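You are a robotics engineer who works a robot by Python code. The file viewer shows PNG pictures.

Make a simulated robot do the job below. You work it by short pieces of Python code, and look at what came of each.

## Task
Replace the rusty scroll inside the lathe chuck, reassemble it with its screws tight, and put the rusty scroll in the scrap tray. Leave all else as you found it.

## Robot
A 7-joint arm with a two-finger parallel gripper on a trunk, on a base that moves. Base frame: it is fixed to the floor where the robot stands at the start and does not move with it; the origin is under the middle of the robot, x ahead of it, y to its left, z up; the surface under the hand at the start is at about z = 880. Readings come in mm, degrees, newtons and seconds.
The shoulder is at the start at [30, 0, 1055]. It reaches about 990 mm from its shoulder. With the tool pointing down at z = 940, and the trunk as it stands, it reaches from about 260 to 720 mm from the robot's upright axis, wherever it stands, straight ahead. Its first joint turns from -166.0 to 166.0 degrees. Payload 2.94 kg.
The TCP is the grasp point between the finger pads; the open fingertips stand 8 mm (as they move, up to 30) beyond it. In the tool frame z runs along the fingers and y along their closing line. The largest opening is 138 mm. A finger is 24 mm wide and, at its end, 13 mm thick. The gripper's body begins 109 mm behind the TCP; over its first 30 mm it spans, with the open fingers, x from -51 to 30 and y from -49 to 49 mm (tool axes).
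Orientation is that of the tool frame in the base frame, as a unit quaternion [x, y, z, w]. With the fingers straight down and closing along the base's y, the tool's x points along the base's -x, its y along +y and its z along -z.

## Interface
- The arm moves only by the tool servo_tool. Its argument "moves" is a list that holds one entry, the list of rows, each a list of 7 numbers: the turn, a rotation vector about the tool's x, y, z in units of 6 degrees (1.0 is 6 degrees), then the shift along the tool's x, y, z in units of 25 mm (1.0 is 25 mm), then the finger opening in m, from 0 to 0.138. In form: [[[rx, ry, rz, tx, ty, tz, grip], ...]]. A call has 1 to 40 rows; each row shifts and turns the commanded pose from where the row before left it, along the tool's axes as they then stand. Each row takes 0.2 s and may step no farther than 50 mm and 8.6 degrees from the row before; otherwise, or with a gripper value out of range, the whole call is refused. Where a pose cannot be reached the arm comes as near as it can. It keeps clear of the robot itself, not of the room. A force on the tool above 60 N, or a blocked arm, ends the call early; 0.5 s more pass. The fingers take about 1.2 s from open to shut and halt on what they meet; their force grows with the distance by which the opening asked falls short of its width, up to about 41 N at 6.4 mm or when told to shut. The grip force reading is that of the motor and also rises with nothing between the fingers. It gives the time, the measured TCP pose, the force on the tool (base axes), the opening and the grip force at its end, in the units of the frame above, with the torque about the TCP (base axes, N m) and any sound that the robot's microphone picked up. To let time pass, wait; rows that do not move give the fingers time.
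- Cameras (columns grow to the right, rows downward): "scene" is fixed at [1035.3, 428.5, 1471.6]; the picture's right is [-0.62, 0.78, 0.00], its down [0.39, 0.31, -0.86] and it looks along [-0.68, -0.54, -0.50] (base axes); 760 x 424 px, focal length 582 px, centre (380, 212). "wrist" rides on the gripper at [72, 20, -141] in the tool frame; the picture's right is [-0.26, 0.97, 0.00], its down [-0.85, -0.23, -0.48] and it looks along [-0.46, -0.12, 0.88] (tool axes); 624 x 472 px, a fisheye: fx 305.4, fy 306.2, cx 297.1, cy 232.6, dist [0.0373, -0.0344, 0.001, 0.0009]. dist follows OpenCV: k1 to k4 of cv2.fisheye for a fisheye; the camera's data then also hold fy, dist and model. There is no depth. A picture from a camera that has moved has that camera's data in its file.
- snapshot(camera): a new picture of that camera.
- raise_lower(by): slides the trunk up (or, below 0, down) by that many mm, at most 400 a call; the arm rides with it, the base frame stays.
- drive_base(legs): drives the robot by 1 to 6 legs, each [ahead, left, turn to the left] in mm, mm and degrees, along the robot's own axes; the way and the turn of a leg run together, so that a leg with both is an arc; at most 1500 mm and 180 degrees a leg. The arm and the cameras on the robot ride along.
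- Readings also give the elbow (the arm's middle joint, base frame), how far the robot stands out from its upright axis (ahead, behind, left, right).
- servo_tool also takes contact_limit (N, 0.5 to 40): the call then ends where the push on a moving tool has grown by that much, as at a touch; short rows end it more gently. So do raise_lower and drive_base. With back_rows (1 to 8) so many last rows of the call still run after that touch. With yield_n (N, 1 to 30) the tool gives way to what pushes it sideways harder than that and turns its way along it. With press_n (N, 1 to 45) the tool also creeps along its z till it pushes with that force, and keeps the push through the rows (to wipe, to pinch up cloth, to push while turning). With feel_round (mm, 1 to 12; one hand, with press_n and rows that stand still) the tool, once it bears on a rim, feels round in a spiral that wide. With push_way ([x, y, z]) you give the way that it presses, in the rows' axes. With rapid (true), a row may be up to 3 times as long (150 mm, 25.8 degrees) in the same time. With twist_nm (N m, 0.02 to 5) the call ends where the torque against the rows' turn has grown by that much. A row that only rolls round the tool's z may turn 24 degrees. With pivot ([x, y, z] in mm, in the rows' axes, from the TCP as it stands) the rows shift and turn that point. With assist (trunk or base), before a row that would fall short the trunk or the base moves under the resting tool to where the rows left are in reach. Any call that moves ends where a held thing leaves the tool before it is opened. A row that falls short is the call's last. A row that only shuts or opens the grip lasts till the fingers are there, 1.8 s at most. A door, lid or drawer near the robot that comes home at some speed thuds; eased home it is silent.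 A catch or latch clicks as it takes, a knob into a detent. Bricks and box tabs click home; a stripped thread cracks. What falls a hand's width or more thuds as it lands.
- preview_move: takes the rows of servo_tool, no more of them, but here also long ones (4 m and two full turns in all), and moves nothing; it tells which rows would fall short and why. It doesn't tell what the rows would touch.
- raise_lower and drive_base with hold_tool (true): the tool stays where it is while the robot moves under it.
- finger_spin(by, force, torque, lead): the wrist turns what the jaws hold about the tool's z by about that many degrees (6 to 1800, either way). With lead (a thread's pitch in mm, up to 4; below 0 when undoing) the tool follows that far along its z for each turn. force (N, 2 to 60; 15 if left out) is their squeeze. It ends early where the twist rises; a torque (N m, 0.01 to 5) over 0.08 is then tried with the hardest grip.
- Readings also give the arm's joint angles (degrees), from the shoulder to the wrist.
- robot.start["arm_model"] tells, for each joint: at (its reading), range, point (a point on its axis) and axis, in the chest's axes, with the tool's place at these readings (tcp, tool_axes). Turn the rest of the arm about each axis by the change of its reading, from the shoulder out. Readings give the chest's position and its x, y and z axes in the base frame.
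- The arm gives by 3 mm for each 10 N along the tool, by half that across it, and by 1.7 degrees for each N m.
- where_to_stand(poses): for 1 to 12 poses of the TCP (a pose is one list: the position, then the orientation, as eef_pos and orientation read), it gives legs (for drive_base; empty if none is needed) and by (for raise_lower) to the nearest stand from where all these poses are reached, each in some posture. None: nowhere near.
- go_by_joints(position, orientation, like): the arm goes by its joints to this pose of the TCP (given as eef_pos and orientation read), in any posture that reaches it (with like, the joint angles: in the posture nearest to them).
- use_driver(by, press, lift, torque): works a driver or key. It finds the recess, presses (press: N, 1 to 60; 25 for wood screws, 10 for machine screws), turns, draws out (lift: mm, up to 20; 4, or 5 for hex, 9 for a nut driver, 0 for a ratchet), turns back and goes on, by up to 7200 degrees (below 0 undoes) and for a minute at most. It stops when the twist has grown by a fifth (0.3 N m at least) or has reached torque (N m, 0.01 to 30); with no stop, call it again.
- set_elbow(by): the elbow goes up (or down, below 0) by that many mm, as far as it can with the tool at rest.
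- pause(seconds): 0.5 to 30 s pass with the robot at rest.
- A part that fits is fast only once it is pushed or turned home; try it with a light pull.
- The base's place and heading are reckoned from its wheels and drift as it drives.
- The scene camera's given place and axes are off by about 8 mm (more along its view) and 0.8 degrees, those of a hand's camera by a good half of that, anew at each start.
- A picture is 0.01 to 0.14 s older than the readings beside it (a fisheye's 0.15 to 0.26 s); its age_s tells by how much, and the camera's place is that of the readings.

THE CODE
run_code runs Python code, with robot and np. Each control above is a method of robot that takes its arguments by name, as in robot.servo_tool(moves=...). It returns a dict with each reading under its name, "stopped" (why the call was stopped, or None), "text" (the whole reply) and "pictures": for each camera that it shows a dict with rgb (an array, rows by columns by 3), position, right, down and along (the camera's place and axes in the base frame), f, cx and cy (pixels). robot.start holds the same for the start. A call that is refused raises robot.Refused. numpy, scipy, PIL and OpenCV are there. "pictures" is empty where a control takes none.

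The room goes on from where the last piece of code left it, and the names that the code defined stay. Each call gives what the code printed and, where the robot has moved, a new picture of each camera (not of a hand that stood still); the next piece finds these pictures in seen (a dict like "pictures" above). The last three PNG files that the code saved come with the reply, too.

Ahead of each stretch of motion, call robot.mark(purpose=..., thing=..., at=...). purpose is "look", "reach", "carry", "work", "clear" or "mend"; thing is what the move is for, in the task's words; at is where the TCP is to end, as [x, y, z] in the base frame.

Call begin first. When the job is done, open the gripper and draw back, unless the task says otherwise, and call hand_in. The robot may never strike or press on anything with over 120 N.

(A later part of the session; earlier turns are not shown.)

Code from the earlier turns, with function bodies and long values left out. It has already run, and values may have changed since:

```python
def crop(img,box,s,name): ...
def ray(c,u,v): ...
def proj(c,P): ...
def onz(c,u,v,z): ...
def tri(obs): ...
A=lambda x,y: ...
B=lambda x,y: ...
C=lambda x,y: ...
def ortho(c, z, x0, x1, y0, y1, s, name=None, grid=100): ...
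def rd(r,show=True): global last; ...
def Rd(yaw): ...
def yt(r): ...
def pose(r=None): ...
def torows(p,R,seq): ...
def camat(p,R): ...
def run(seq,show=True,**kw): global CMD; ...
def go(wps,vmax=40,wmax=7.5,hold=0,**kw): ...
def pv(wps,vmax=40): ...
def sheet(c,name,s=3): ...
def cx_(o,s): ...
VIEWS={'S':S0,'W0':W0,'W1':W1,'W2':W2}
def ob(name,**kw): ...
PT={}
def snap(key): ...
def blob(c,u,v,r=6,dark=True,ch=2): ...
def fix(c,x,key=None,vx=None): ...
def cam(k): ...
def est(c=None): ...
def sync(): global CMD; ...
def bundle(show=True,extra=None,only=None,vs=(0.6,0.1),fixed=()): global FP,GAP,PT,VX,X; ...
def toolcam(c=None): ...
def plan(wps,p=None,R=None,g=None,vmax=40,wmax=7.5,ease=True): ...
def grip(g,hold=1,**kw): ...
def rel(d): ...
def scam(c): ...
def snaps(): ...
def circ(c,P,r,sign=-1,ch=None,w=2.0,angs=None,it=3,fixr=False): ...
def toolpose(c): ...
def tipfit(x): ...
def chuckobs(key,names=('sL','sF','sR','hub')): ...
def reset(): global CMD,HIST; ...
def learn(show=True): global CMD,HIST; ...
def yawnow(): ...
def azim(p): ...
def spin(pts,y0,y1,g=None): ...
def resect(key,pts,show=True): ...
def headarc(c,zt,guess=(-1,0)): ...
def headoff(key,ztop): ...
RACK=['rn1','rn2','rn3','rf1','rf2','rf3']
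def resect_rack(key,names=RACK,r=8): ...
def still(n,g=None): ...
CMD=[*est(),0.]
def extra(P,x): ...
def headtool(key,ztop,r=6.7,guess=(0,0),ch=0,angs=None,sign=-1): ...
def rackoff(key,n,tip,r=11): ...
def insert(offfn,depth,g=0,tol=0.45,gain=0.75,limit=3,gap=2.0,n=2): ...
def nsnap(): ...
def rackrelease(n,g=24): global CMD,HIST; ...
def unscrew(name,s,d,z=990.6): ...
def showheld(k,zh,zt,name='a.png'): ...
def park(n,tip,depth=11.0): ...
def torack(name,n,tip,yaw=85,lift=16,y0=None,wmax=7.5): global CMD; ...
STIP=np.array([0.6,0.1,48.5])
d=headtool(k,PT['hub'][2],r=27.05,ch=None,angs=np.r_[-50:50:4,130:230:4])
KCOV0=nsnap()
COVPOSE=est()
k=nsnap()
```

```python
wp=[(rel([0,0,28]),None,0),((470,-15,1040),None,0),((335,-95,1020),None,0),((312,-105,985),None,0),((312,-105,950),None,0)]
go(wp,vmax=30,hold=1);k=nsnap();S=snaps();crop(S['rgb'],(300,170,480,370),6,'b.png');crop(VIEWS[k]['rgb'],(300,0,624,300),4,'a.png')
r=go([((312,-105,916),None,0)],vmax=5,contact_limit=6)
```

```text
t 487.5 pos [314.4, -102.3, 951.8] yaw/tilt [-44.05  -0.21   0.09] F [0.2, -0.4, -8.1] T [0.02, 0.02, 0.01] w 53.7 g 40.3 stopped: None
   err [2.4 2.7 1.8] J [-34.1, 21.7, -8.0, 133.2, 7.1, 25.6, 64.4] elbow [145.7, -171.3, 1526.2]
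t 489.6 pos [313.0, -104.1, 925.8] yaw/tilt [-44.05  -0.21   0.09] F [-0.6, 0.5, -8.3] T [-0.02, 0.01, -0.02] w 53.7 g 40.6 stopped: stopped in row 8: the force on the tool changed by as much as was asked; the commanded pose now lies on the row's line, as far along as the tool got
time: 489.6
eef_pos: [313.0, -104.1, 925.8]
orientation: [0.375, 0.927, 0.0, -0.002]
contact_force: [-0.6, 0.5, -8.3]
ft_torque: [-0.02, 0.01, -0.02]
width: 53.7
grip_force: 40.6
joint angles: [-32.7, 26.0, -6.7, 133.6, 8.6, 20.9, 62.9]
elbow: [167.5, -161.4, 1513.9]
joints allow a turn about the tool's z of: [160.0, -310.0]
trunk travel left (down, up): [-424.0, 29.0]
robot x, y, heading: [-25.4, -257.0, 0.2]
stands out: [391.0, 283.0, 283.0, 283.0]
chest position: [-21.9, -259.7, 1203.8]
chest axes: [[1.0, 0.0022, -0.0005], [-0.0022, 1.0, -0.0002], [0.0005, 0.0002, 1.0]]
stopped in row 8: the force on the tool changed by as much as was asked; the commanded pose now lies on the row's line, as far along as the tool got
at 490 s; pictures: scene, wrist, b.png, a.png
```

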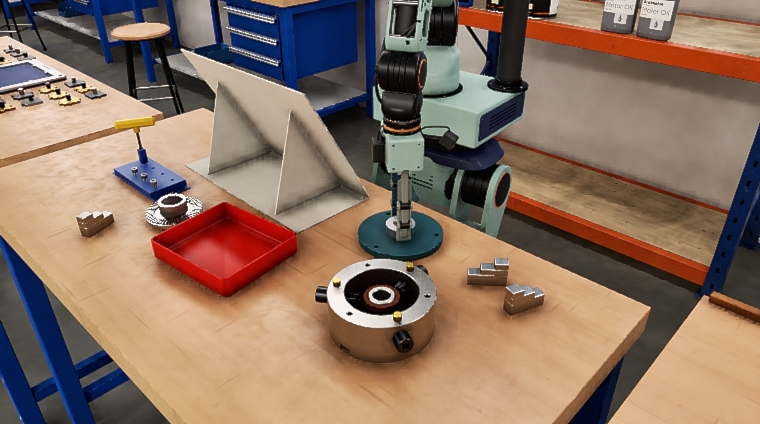

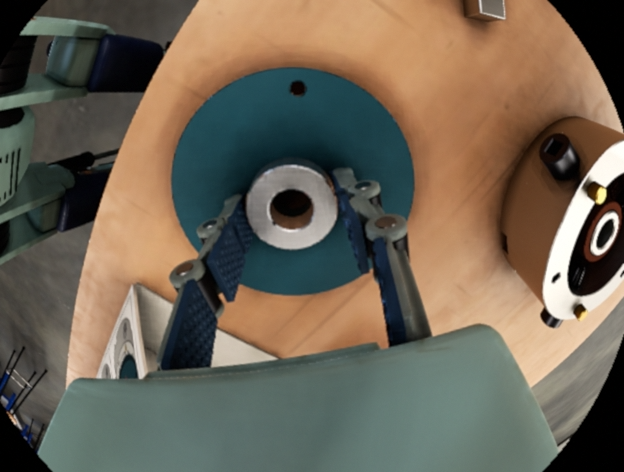

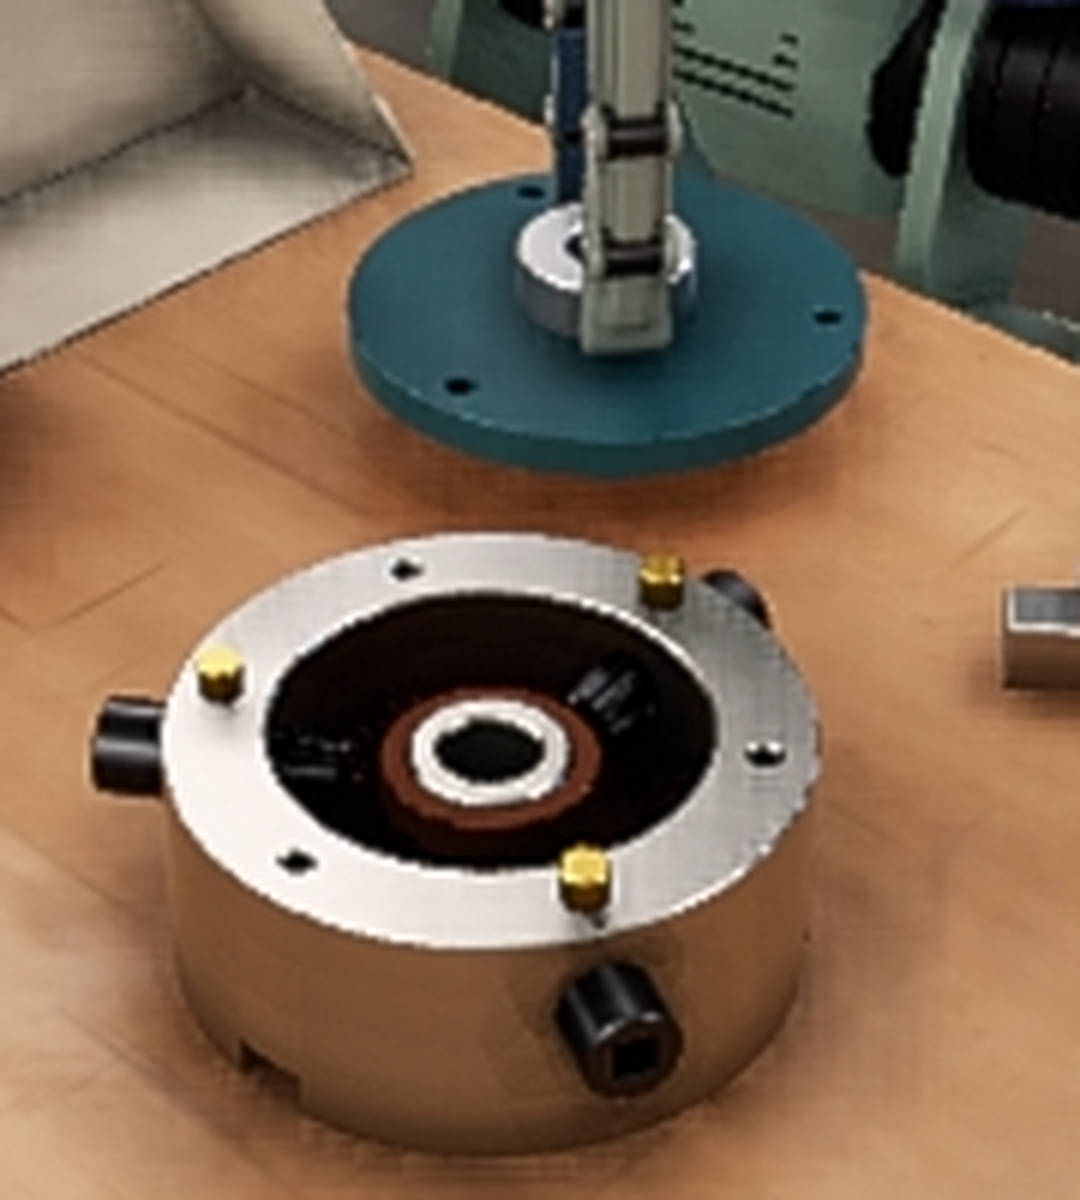

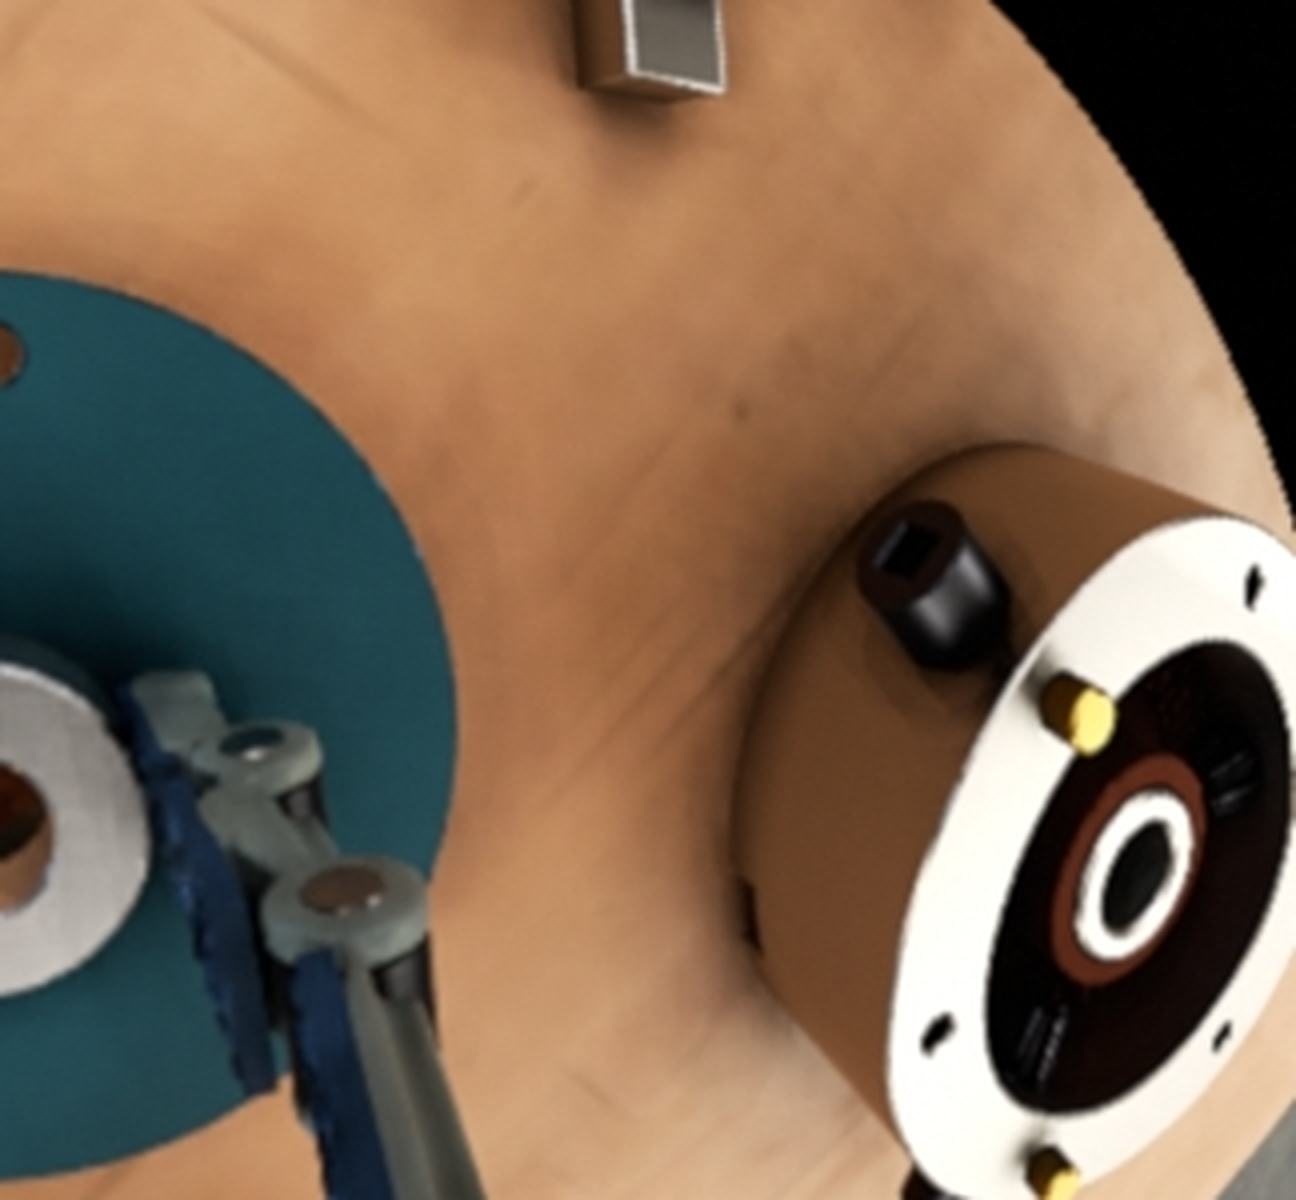

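```python
CMD[2]=0.;reset()
go([(rel([0,0,-2.5]),None,0)],hold=1);COVPARK=est();print(COVPARK[0])
robot.mark(purpose='clear',thing='chuck cover',at=[313,-104,1000])
run([(CMD[0],CMD[1],72.)],show=False)
CC=PT['hub'][:2].copy();ANG0=np.degrees(np.arctan2(*(PT['sF'][:2]-CC)[::-1]));print(CC,ANG0)
def pol(r,a,z): return np.array([CC[0]+r*np.cos(np.radians(a)),CC[1]+r*np.sin(np.radians(a)),z])
pA=pol(67.5,ANG0+300,1035)
go([(rel([0,0,45]),None,72)],vmax=25,show=False);k=nsnap();KPARK=k
robot.mark(purpose='reach',thing='brass pin 1',at=pol(67.5,ANG0+300,981).round(1).tolist())
go([((350,-95,1025),Rd(-48),24),(pA,Rd(-60),24)],hold=1);learn();KB=nsnap();SB=snaps()
crop(VIEWS[KB]['rgb'],(130,0,470,230),4,'a.png');ortho(cam(KB),947,420,630,-85,125,6,'b.png',20);crop(SB['rgb'],(300,190,470,370),6,'c.png')
```

```text
t 490.0 pos [311.7, -104.4, 926.1] yaw/tilt [-44.05  -0.15  -0.06] F [-1.1, -0.2, -4.5] T [0.08, -0.16, 0.06] w 53.7 g 41.0 stopped: None
   err [-0.55 -0.64  2.67] J [-32.8, 26.1, -6.7, 133.6, 8.6, 20.8, 63.0] elbow [168.9, -159.7, 1510.8]
[ 311.48 -103.75  925.99]
[524.77  20.24] -2.3562262188749092
t 494.5 pos [556.2, -41.5, 1032.3] yaw/tilt [-60.1    0.06   0.1 ] F [0.3, -0.3, 1.0] T [-0.03, -0.01, 0.01] w 23.7 g 0.0 stopped: None
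   err [ 0.11 -1.94 -2.7 ] J [-29.4, 43.2, -12.6, 76.8, 9.8, 61.0, 75.6] elbow [245.7, -132.1, 1443.5]
   learn [ 0.28 -0.83 -1.77 -0.03  0.08 -0.08] est [ 556.41  -40.93 1031.84] est-cmd [ 0.03 -0.54 -1.39] [-0.01 -0.16  0.01]
at 494 s; pictures: scene, wrist, a.png, b.png, c.png
```

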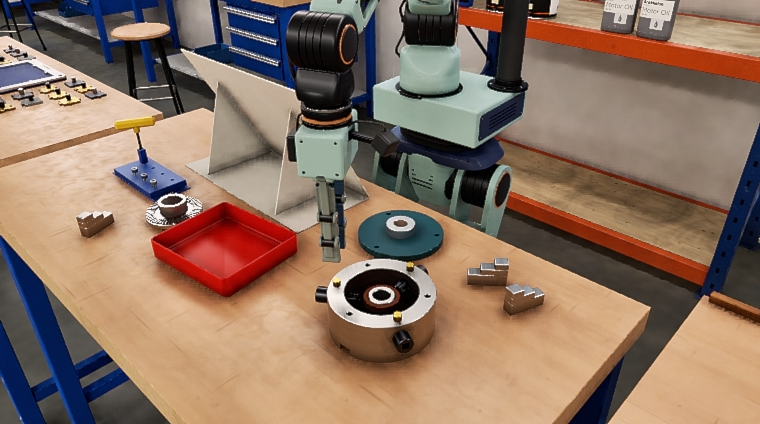

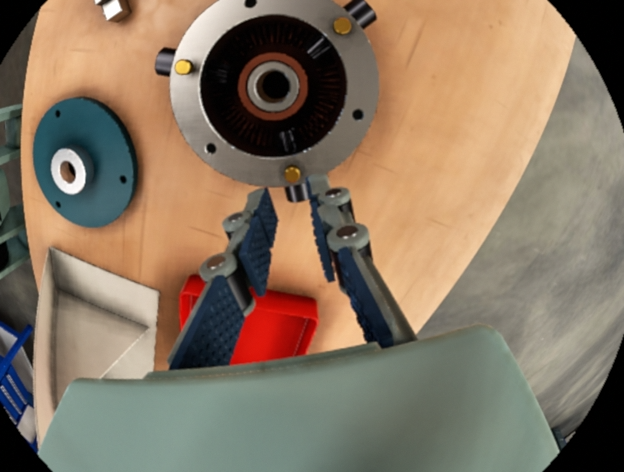

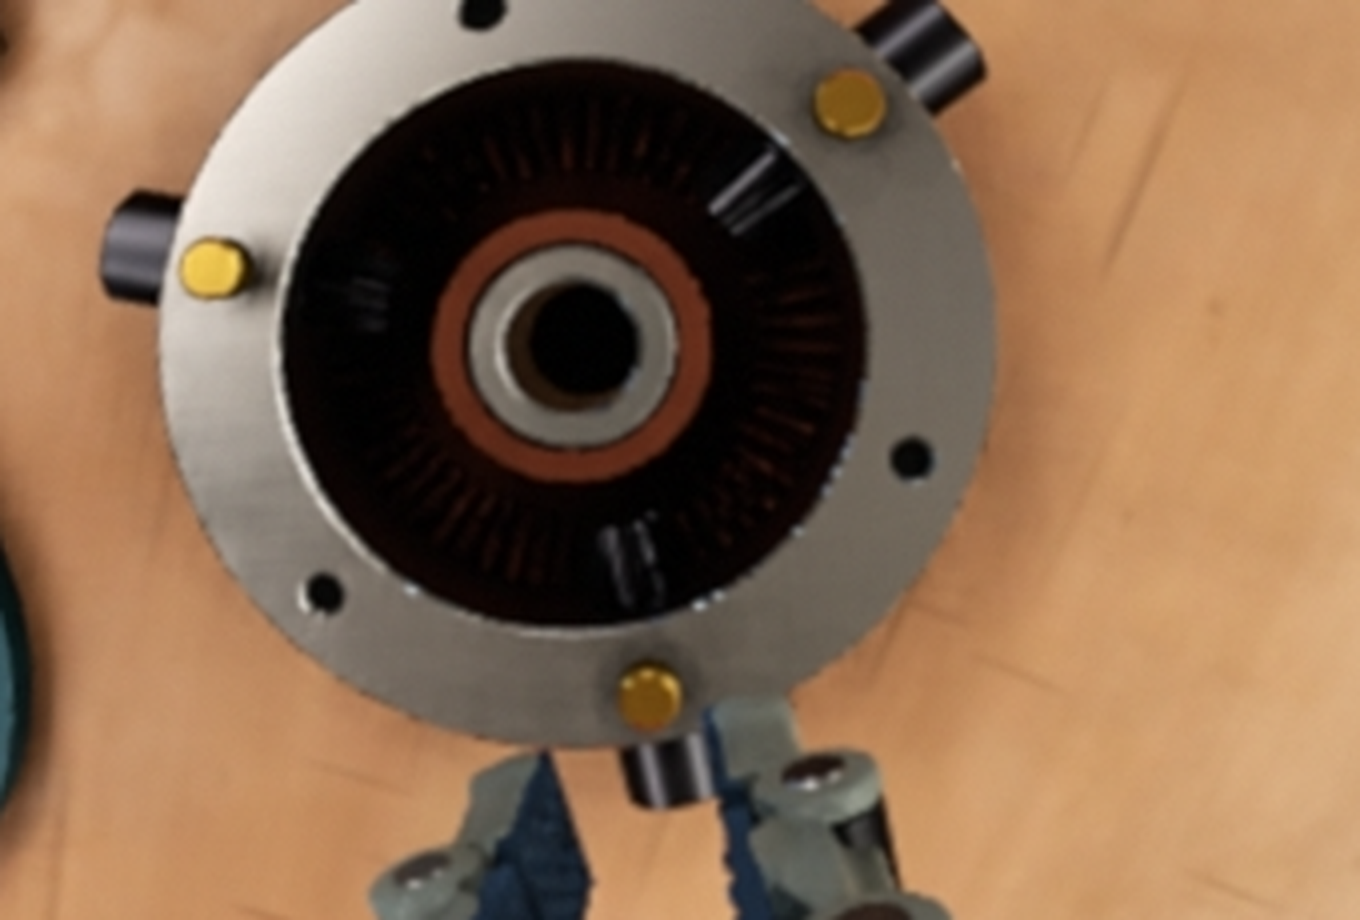

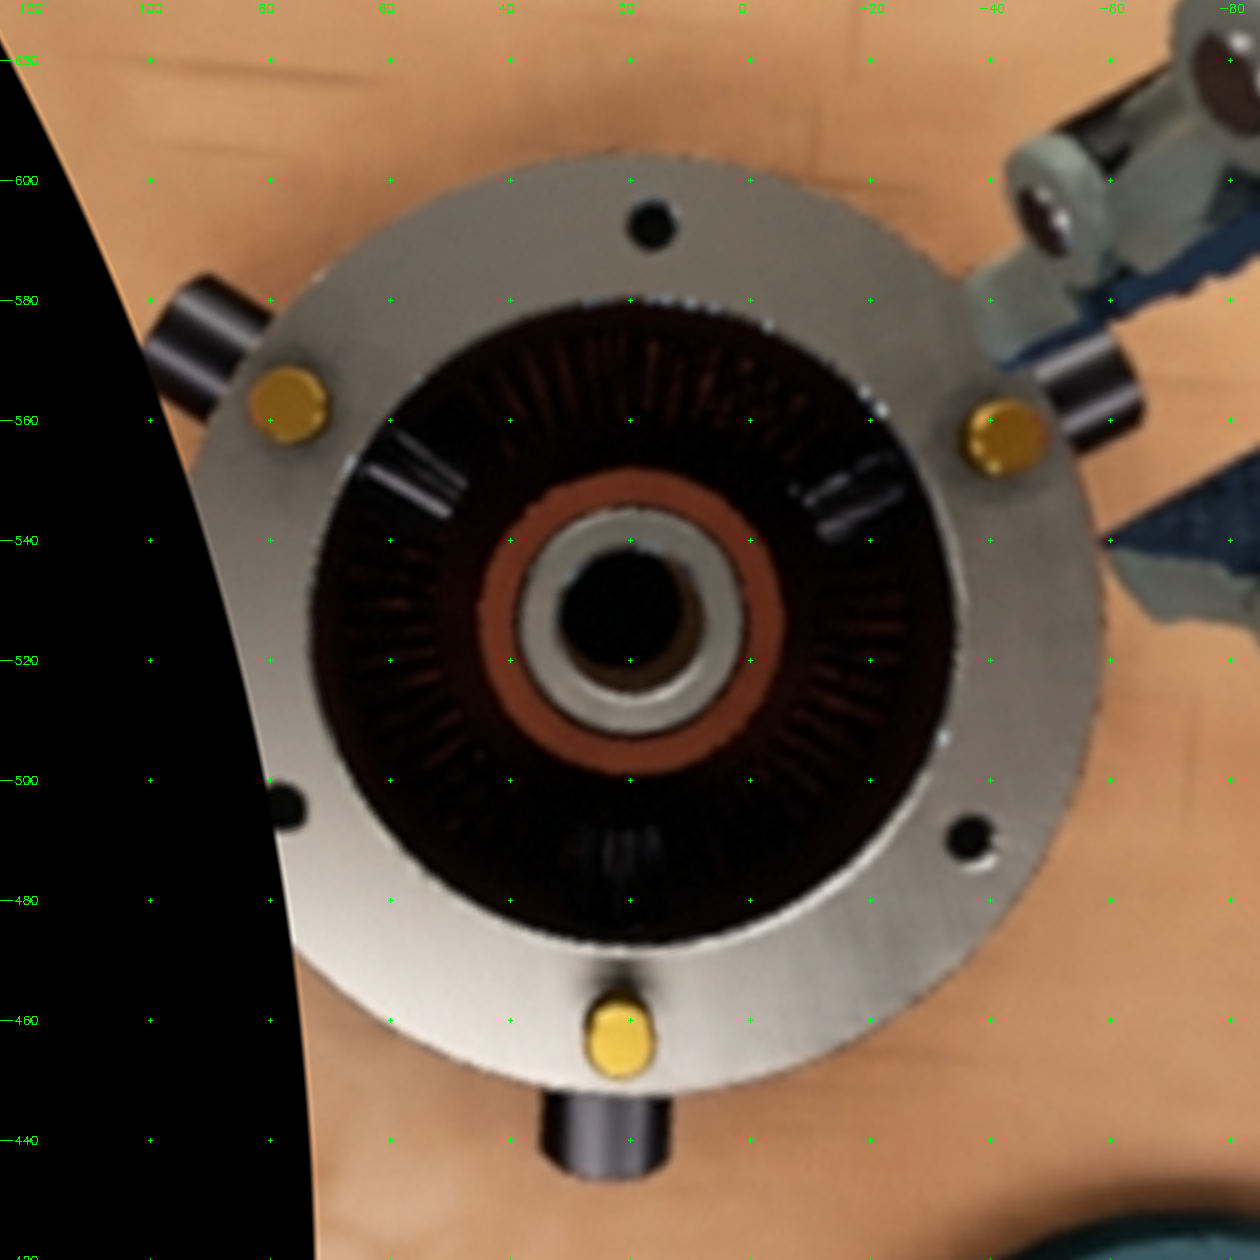

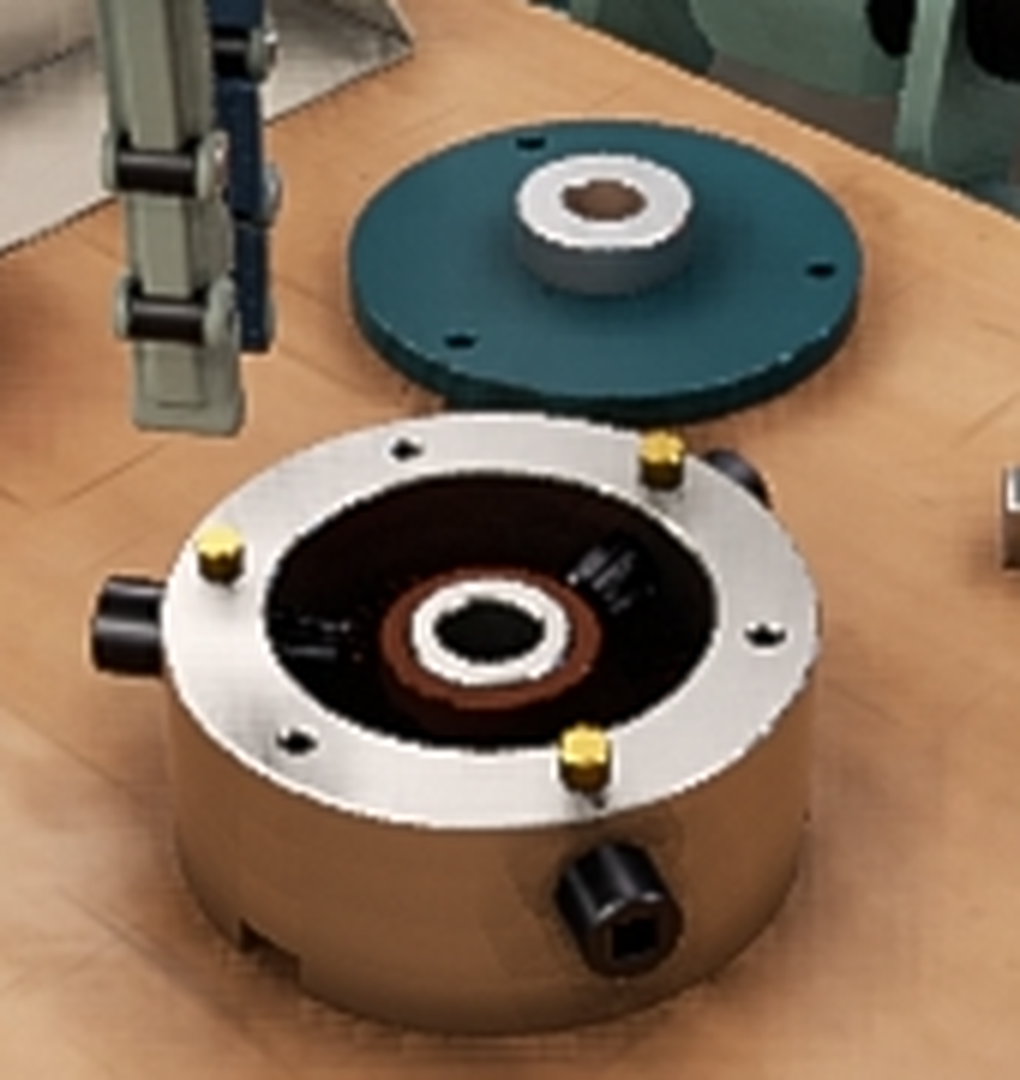

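```python
Sx=cx_((300,190),6);Wx=cx_((130,0),4);c=cam(KB)
for n,ps,pw,r,z,ch,sg in [('pA',(219,543),(649,698),5.8,954,[1,1,-2],-1),('pB',(585,742),(850,101),5.8,954,[1,1,-2],-1),('pC',(661,445),(211,268),5.8,954,None,-1),
                          ('hF',(296,741),(912,459),4,944,None,1),('hR',(404,448),(323,593),4,944,None,1),('hL',(764,633),(482,8),4,944,None,1),('post',(490,631),(572,345),19.5,930,None,-1)]:
    P0=onz(c,*Wx(*pw),z)
    if n in('hL','pC'): uv=Wx(*pw);rr=e=0
    else:
        P,rr,e=circ(c,P0,r,sign=sg,ch=ch,w=1.5);uv=proj(c,P)[0]
    print(n,uv,Wx(*pw),rr,e);ob(n,S=Sx(*ps),**{KB:uv})
def extra(P,x):
    e=[(P['sR2']-P['sR']-[0,0,2.25])/0.2,(P['sF2']-P['sF']-[0,0,.75])/0.2,[(P['sL'][2]-P['sR'][2])/.1,(P['sF'][2]-P['sR'][2])/.1],[(P[n][2]-P['rf1'][2])/.1 for n in RACK]]
    for a in 'FRL': e.append((P['h'+a][:2]-P['s'+a][:2])/0.3);e.append([(P['h'+a][2]-P['hF'][2])/0.1])
    e.append([(P['pA'][2]-P['pB'][2])/.1,(P['pA'][2]-P['pC'][2])/.1])
    return np.concatenate(e)
bundle(extra=extra,only=['p','h','sF','sL','sR'],vs=(0.8,0.14))
c=cam(KB)
print('body',circ(c,np.r_[CC,PT['hF'][2]],80,w=3,sign=1,ch=[1,0,-1],angs=np.r_[-40:35:3,190:270:3]))
print('bore',circ(c,np.r_[CC,PT['hF'][2]],55,w=3,sign=1))
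print('scroll hub',circ(c,np.r_[CC,PT['post'][2]],27,w=3,sign=-1,ch=0))
g=dict(c);g['rgb']=(255*(c['rgb']/255.)**0.45).astype(np.uint8);ortho(g,922,420,630,-85,125,6,'b.png',20)
g=scam(SB);ortho(g,PT['post'][2],480,570,-25,65,8,'a.png',10)
for a,ps in ((60,(632,925)),):
    for z in (915,920,925): P=onz(scam(SB),*Sx(*ps),z);print(z,P,np.hypot(*(P[:2]-CC)),np.degrees(np.arctan2(*(P[:2]-CC)[::-1])))
```

```text
pA [291.91 174.18] (291.75, 174.0) 6.115440774849191 0.15711933533165148
pB [342.08  25.39] (342.0, 24.75) 6.006972648355516 0.09006748463660928
pC (182.25, 66.5) (182.25, 66.5) 0 0
hF [357.43 114.2 ] (357.5, 114.25) 4.039318347902739 0.10544027797850725
hR [210.73 147.81] (210.25, 147.75) 3.8863911717221735 0.21192636522667146
hL (250.0, 1.5) (250.0, 1.5) 0 0
post [272.67  86.34] (272.5, 85.75) 19.870309828304137 0.2093211320406138
X [  3.63   4.78 -22.02  -0.51  -0.4    0.21   3.19   2.37  -4.23  -0.77   0.07  -0.02  -0.46   0.15] 
sd [1.81 3.16 2.34 0.17 0.1  0.11 0.43 0.7  1.49 0.13 0.12 0.09 1.38 1.36]
finger halfw 11.844209758903515 {31.7: (29.9, 0.6), 50.1: (29.9, 4.9), 138.2: (8.2, 0.6)} res [ 0.28  0.96 -0.15  0.65  0.16 -0.08 -0.79 -1.22 -0.27  0.16 -0.01 -0.15 -0.6   0.04 -0.09 -0.1   0.28  0.58 -0.1  -0.6 ]
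Wh [ 0.07  0.03  0.27 -0.   -0.    0.09]
Wi [ 0.65  0.64 -0.31  0.11 -0.11 -0.01]
Wj [ 0.15 -0.49  0.6  -0.07 -0.02  0.04]
Wm [-0.32 -0.49 -0.4  -0.16  0.04  0.01]
Wn [ 0.65 -0.83  0.08 -0.06 -0.05 -0.04]
V26 [-0.56  0.46  0.31  0.05  0.07  0.13]
hF [592.38  17.21 943.57] [0.6 0.6 1.7] [('S', 0.3), ('V26', 0.1)]
hL [493.4   79.92 943.58] [0.6 0.6 1.7] [('S', 0.2), ('V26', 0.1)]
hR [488.63 -37.09 943.57] [0.5 0.6 1.7] [('S', 0.1), ('V26', 0.1)]
handle [ 450.07 -738.    993.12] [0.8 1.2 2. ] [('S', 0.1), ('W1', 0.2), ('W2', 0.2)]
holder [ 450.44 -739.45  928.79] [0.7 0.9 2.2] [('W7', 0.1), ('S', 0.3)]
hub [524.94  20.14 974.6 ] [0.5 0.5 1.7] [('S', 0.4), ('W0', 0.2), ('W1', 0.3), ('W2', 0.3), ('W9', 0.1), ('W8', 0.1), ('Wa', 0.1), ('Wn', 0.2), ('Wb', 0.1), ('Wh', 0.4)]
pA [556.16 -39.86 953.32] [0.6 0.7 1.8] [('S', 0.7), ('V26', 0.1)]
pB [561.02  76.68 953.33] [0.6 0.7 1.8] [('S', 0.3), ('V26', 0.1)]
pC [457.75  22.65 953.33] [0.7 0.6 1.8] [('S', 0.2), ('V26', 0.1)]
post [524.97  19.92 934.55] [0.6 0.6 1.9] [('S', 0.2), ('V26', 0.1)]
sF [592.38  17.33 965.48] [0.5 0.6 1.7] [('S', 0.3), ('W0', 0.2), ('W1', 0.3), ('W2', 0.4), ('W8', 0.2), ('W9', 0.1), ('Wa', 0.1)]
sF2 [592.34  17.32 966.23] [0.5 0.6 1.7] [('Wn', 0.1), ('Wh', 0.3)]
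sL [493.33  79.94 965.46] [0.5 0.6 1.7] [('S', 0.6), ('W0', 0.2), ('W1', 0.2), ('W2', 0.1), ('W8', 0.1), ('W9', 0.2), ('Wa', 0.0), ('Wb', 0.2)]
sR [488.61 -37.1  965.47] [0.5 0.6 1.7] [('S', 0.1), ('W1', 0.2), ('W2', 0.1), ('W8', 0.1)]
sR2 [488.61 -37.07 967.72] [0.5 0.6 1.7] [('Wn', 0.1), ('Wb', 0.1), ('Wh', 0.3)]
body (array([524.68,  20.07, 943.57]), np.float64(80.01260671355323), 0.12340855501589461)
bore (array([524.89,  20.  , 943.57]), np.float64(54.7571440801319), 0.23015525490279046)
scroll hub (array([524.73,  19.89, 934.55]), np.float64(26.80615204591411), 0.15815856844879292)
915 [568.48  96.57 915.  ] 87.95974608852656 60.20876474491127
920 [572.75  99.66 920.  ] 92.78712297852684 58.867798859226575
925 [577.02 102.75 925.  ] 97.66028514839665 57.66005115150388
at 494 s; pictures: b.png, a.png
```

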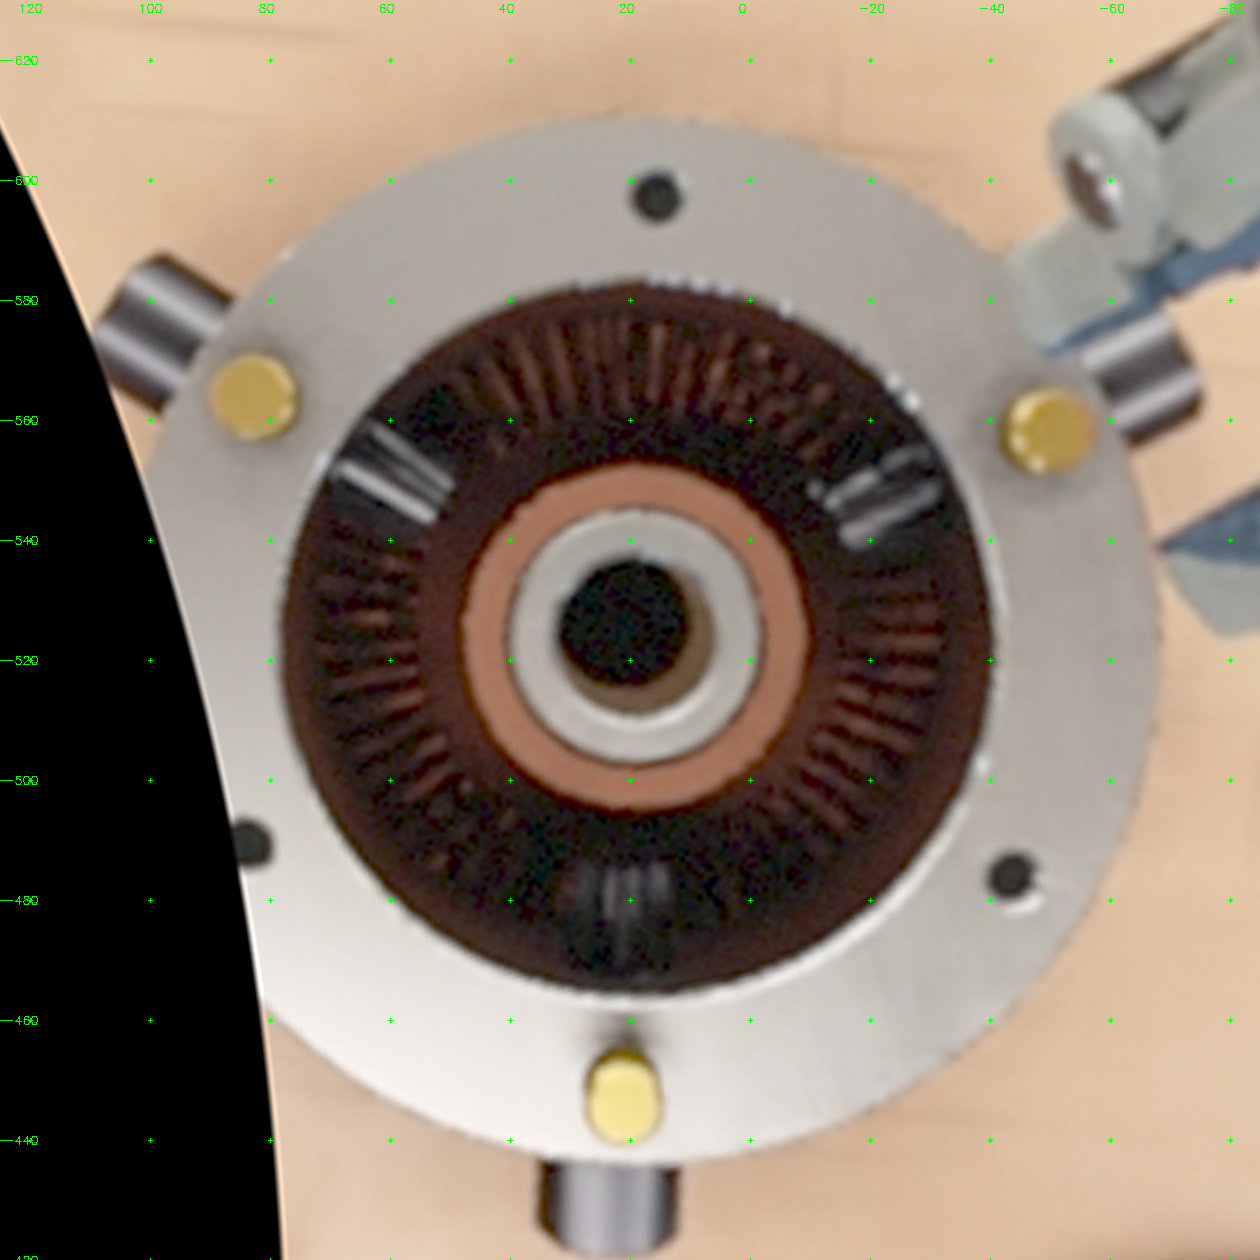

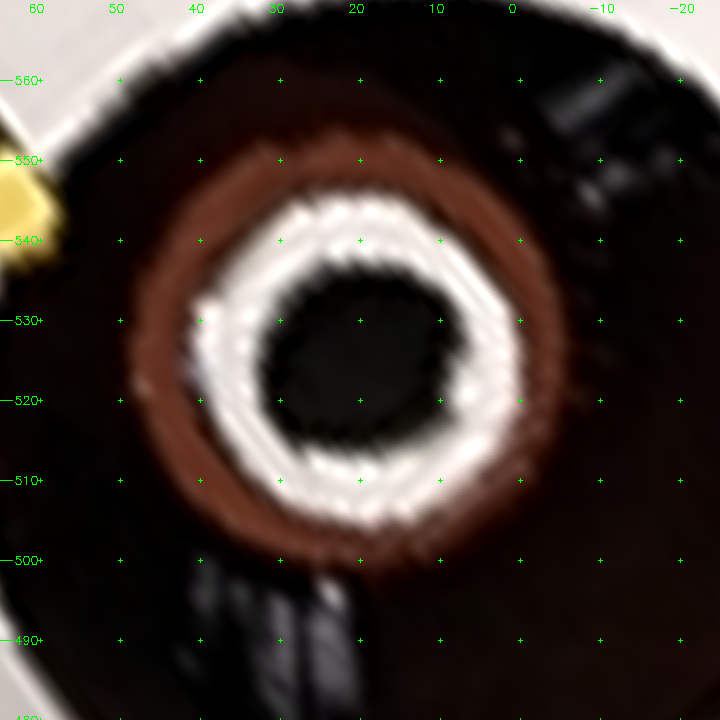

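```python
ZB=PT['hF'][2];CC=np.array([524.85,20.0])
def pintool(k,ztop=953.3): return headtool(k,ztop,r=6.0,ch=[1,1,-2],angs=np.r_[-60:50:5,130:250:5])
d=pintool(KB)
def takepin(d):
    go([(np.r_[CMD[0][:2]+0.8*d[:2],995],None,24)],vmax=25,hold=1,show=False);d=pintool(nsnap())
    go([(np.r_[CMD[0][:2]+0.75*d[:2],977.5],None,24)],vmax=10,hold=1);d=pintool(nsnap())
    if np.hypot(*d[:2])>1.3: go([(rel(0.7*d),None,24)])
    grip(0,hold=0);zh=est()[0][2]-953.3;print('head top in tool',zh)
    r=go([(rel([0,0,8]),None,0)],vmax=2.5,contact_limit=8,hold=1);return r,zh
r,zh=takepin(d)
k=nsnap();crop(VIEWS[k]['rgb'],(220,120,380,280),6,'a.png');crop(snaps()['rgb'],(300,240,380,320),10,'b.png')
```

```text
head in tool [ 0.34  0.01 78.54] r 6.18 e 0.1 -> move [-0.16  0.3   0.  ]
head in tool [ 2.34  0.21 42.5 ] r 6.22 e 0.15 -> move [-0.99  2.14  0.  ]
t 496.5 pos [555.8, -39.5, 977.1] yaw/tilt [-59.85   0.1   -0.06] F [-0.1, -0.3, 0.2] T [0.0, -0.03, 0.01] w 23.7 g 0.1 stopped: None
   err [ 0.29 -0.95 -0.4 ] J [-29.1, 47.3, -11.9, 78.9, 10.6, 54.8, 75.1] elbow [264.1, -125.0, 1420.3]
head in tool [-0.49 -0.53 24.68] r 6.21 e 0.28 -> move [-0.21 -0.69  0.  ]
t 497.3 pos [555.8, -39.5, 977.1] yaw/tilt [-60.1    0.04  -0.16] F [-0.2, 0.0, -0.2] T [-0.01, -0.03, 0.03] w 11.9 g 40.6 stopped: None
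   err [ 0.29 -0.95 -0.4 ] J [-29.1, 47.3, -11.9, 78.9, 10.6, 54.8, 75.1] elbow [262.2, -126.2, 1424.5]
head top in tool 24.75129629815376
t 498.7 pos [555.8, -39.7, 985.8] yaw/tilt [-60.1    0.2   -0.11] F [0.8, -0.6, 0.1] T [-0.05, -0.06, 0.01] w 11.9 g 40.3 stopped: None
   err [ 0.29 -1.15  0.3 ] J [-29.4, 46.5, -12.1, 78.9, 10.4, 55.5, 75.3] elbow [257.6, -124.9, 1427.3]
at 499 s; pictures: scene, wrist, a.png, b.png
```

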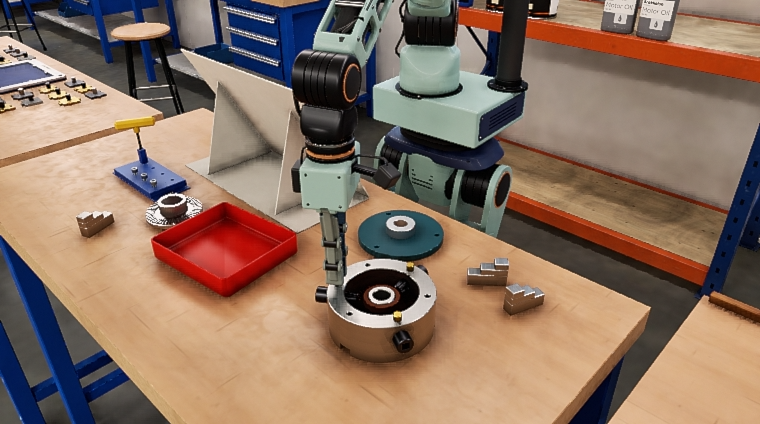

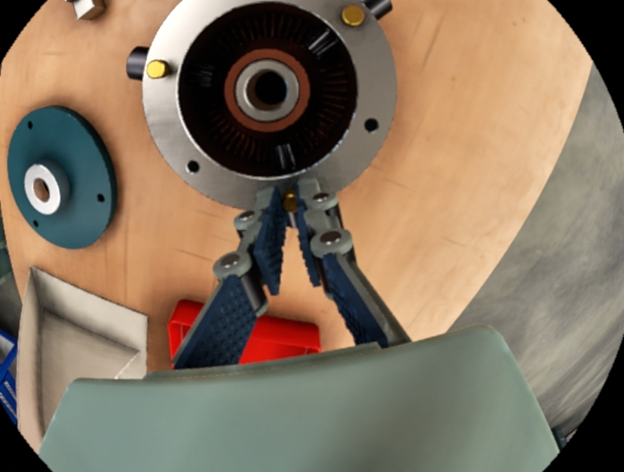

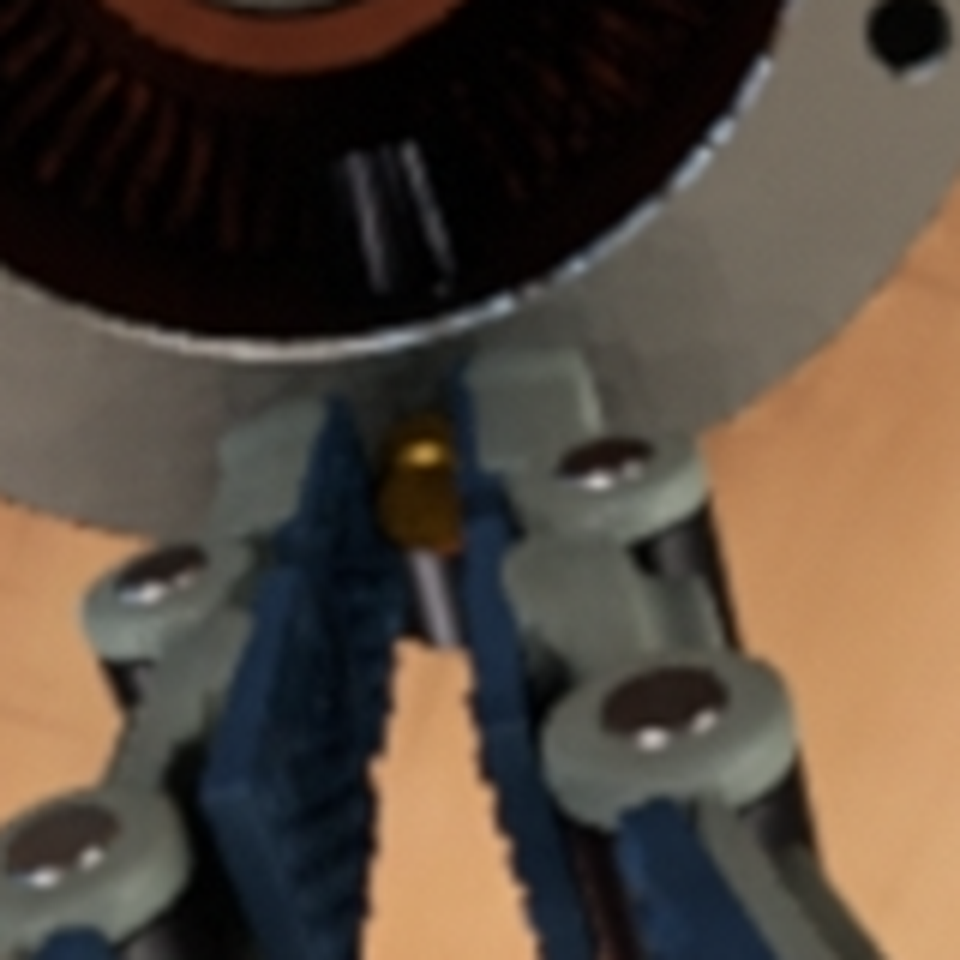

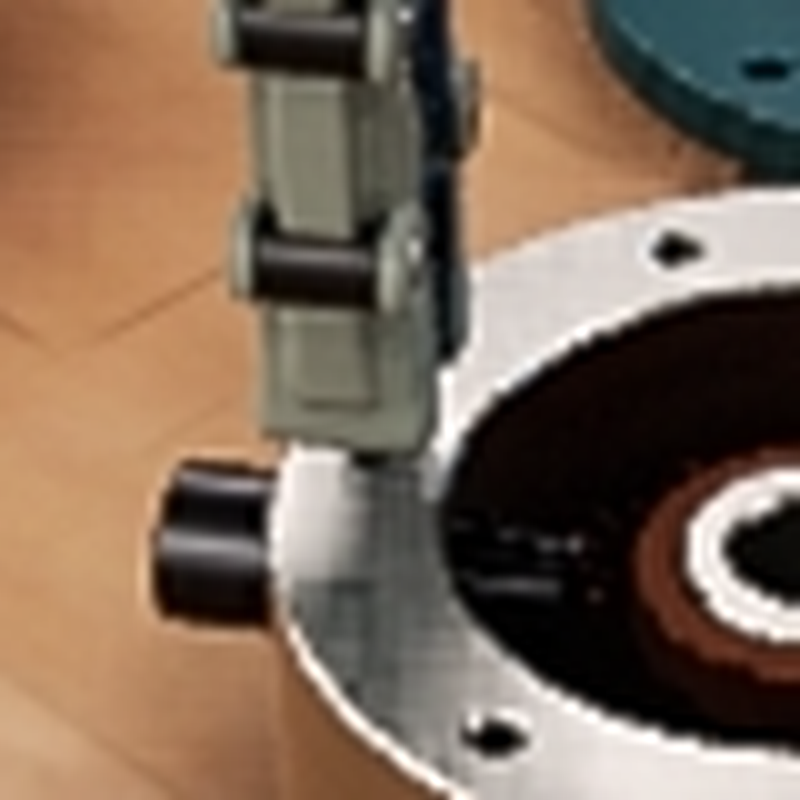

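```python
robot.mark(purpose='carry',thing='brass pin 1 to the rack',at=[453.6,-697.7,930])
go([(rel([0,0,14]),None,0),(rel([0,-6,45]),None,0)],vmax=12,hold=1);learn();k=nsnap();S=snaps()
crop(VIEWS[k]['rgb'],(250,150,340,240),9,'a.png');crop(S['rgb'],(305,225,365,300),12,'b.png');showheld(k,zh,zh+22,'c.png')
p,R=est();print(proj(scam(S),[p+R.apply([0,0,z]) for z in (31.8,40,45,50)]))
c=cam(k);P,rr,e=circ(c,np.r_[PT['pA'][:2],ZB],3.3,sign=1,w=1.5);print(P,rr,e)
```

```text
t 500.1 pos [554.0, -47.0, 1030.5] yaw/tilt [-60.     0.31   0.08] F [0.3, -0.5, -0.4] T [-0.01, 0.01, 0.03] w 11.9 g 40.8 stopped: None
   err [-1.51 -2.45  0.  ] J [-29.0, 42.7, -12.6, 78.0, 9.8, 60.3, 75.0] elbow [244.8, -136.1, 1446.0]
   learn [-0.39 -0.63  0.1   0.03 -0.11 -0.01] est [ 554.53  -46.33 1030.33] est-cmd [-0.59 -1.15 -0.27] [ 0.03 -0.26  0.05]
[[332.06 252.07]
 [332.32 256.73]
 [332.48 259.56]
 [332.63 262.36]]
[555.24 -40.05 943.57] 2.99775713464261 0.08853972728392924
at 500 s; pictures: scene, wrist, a.png, b.png, c.png
```

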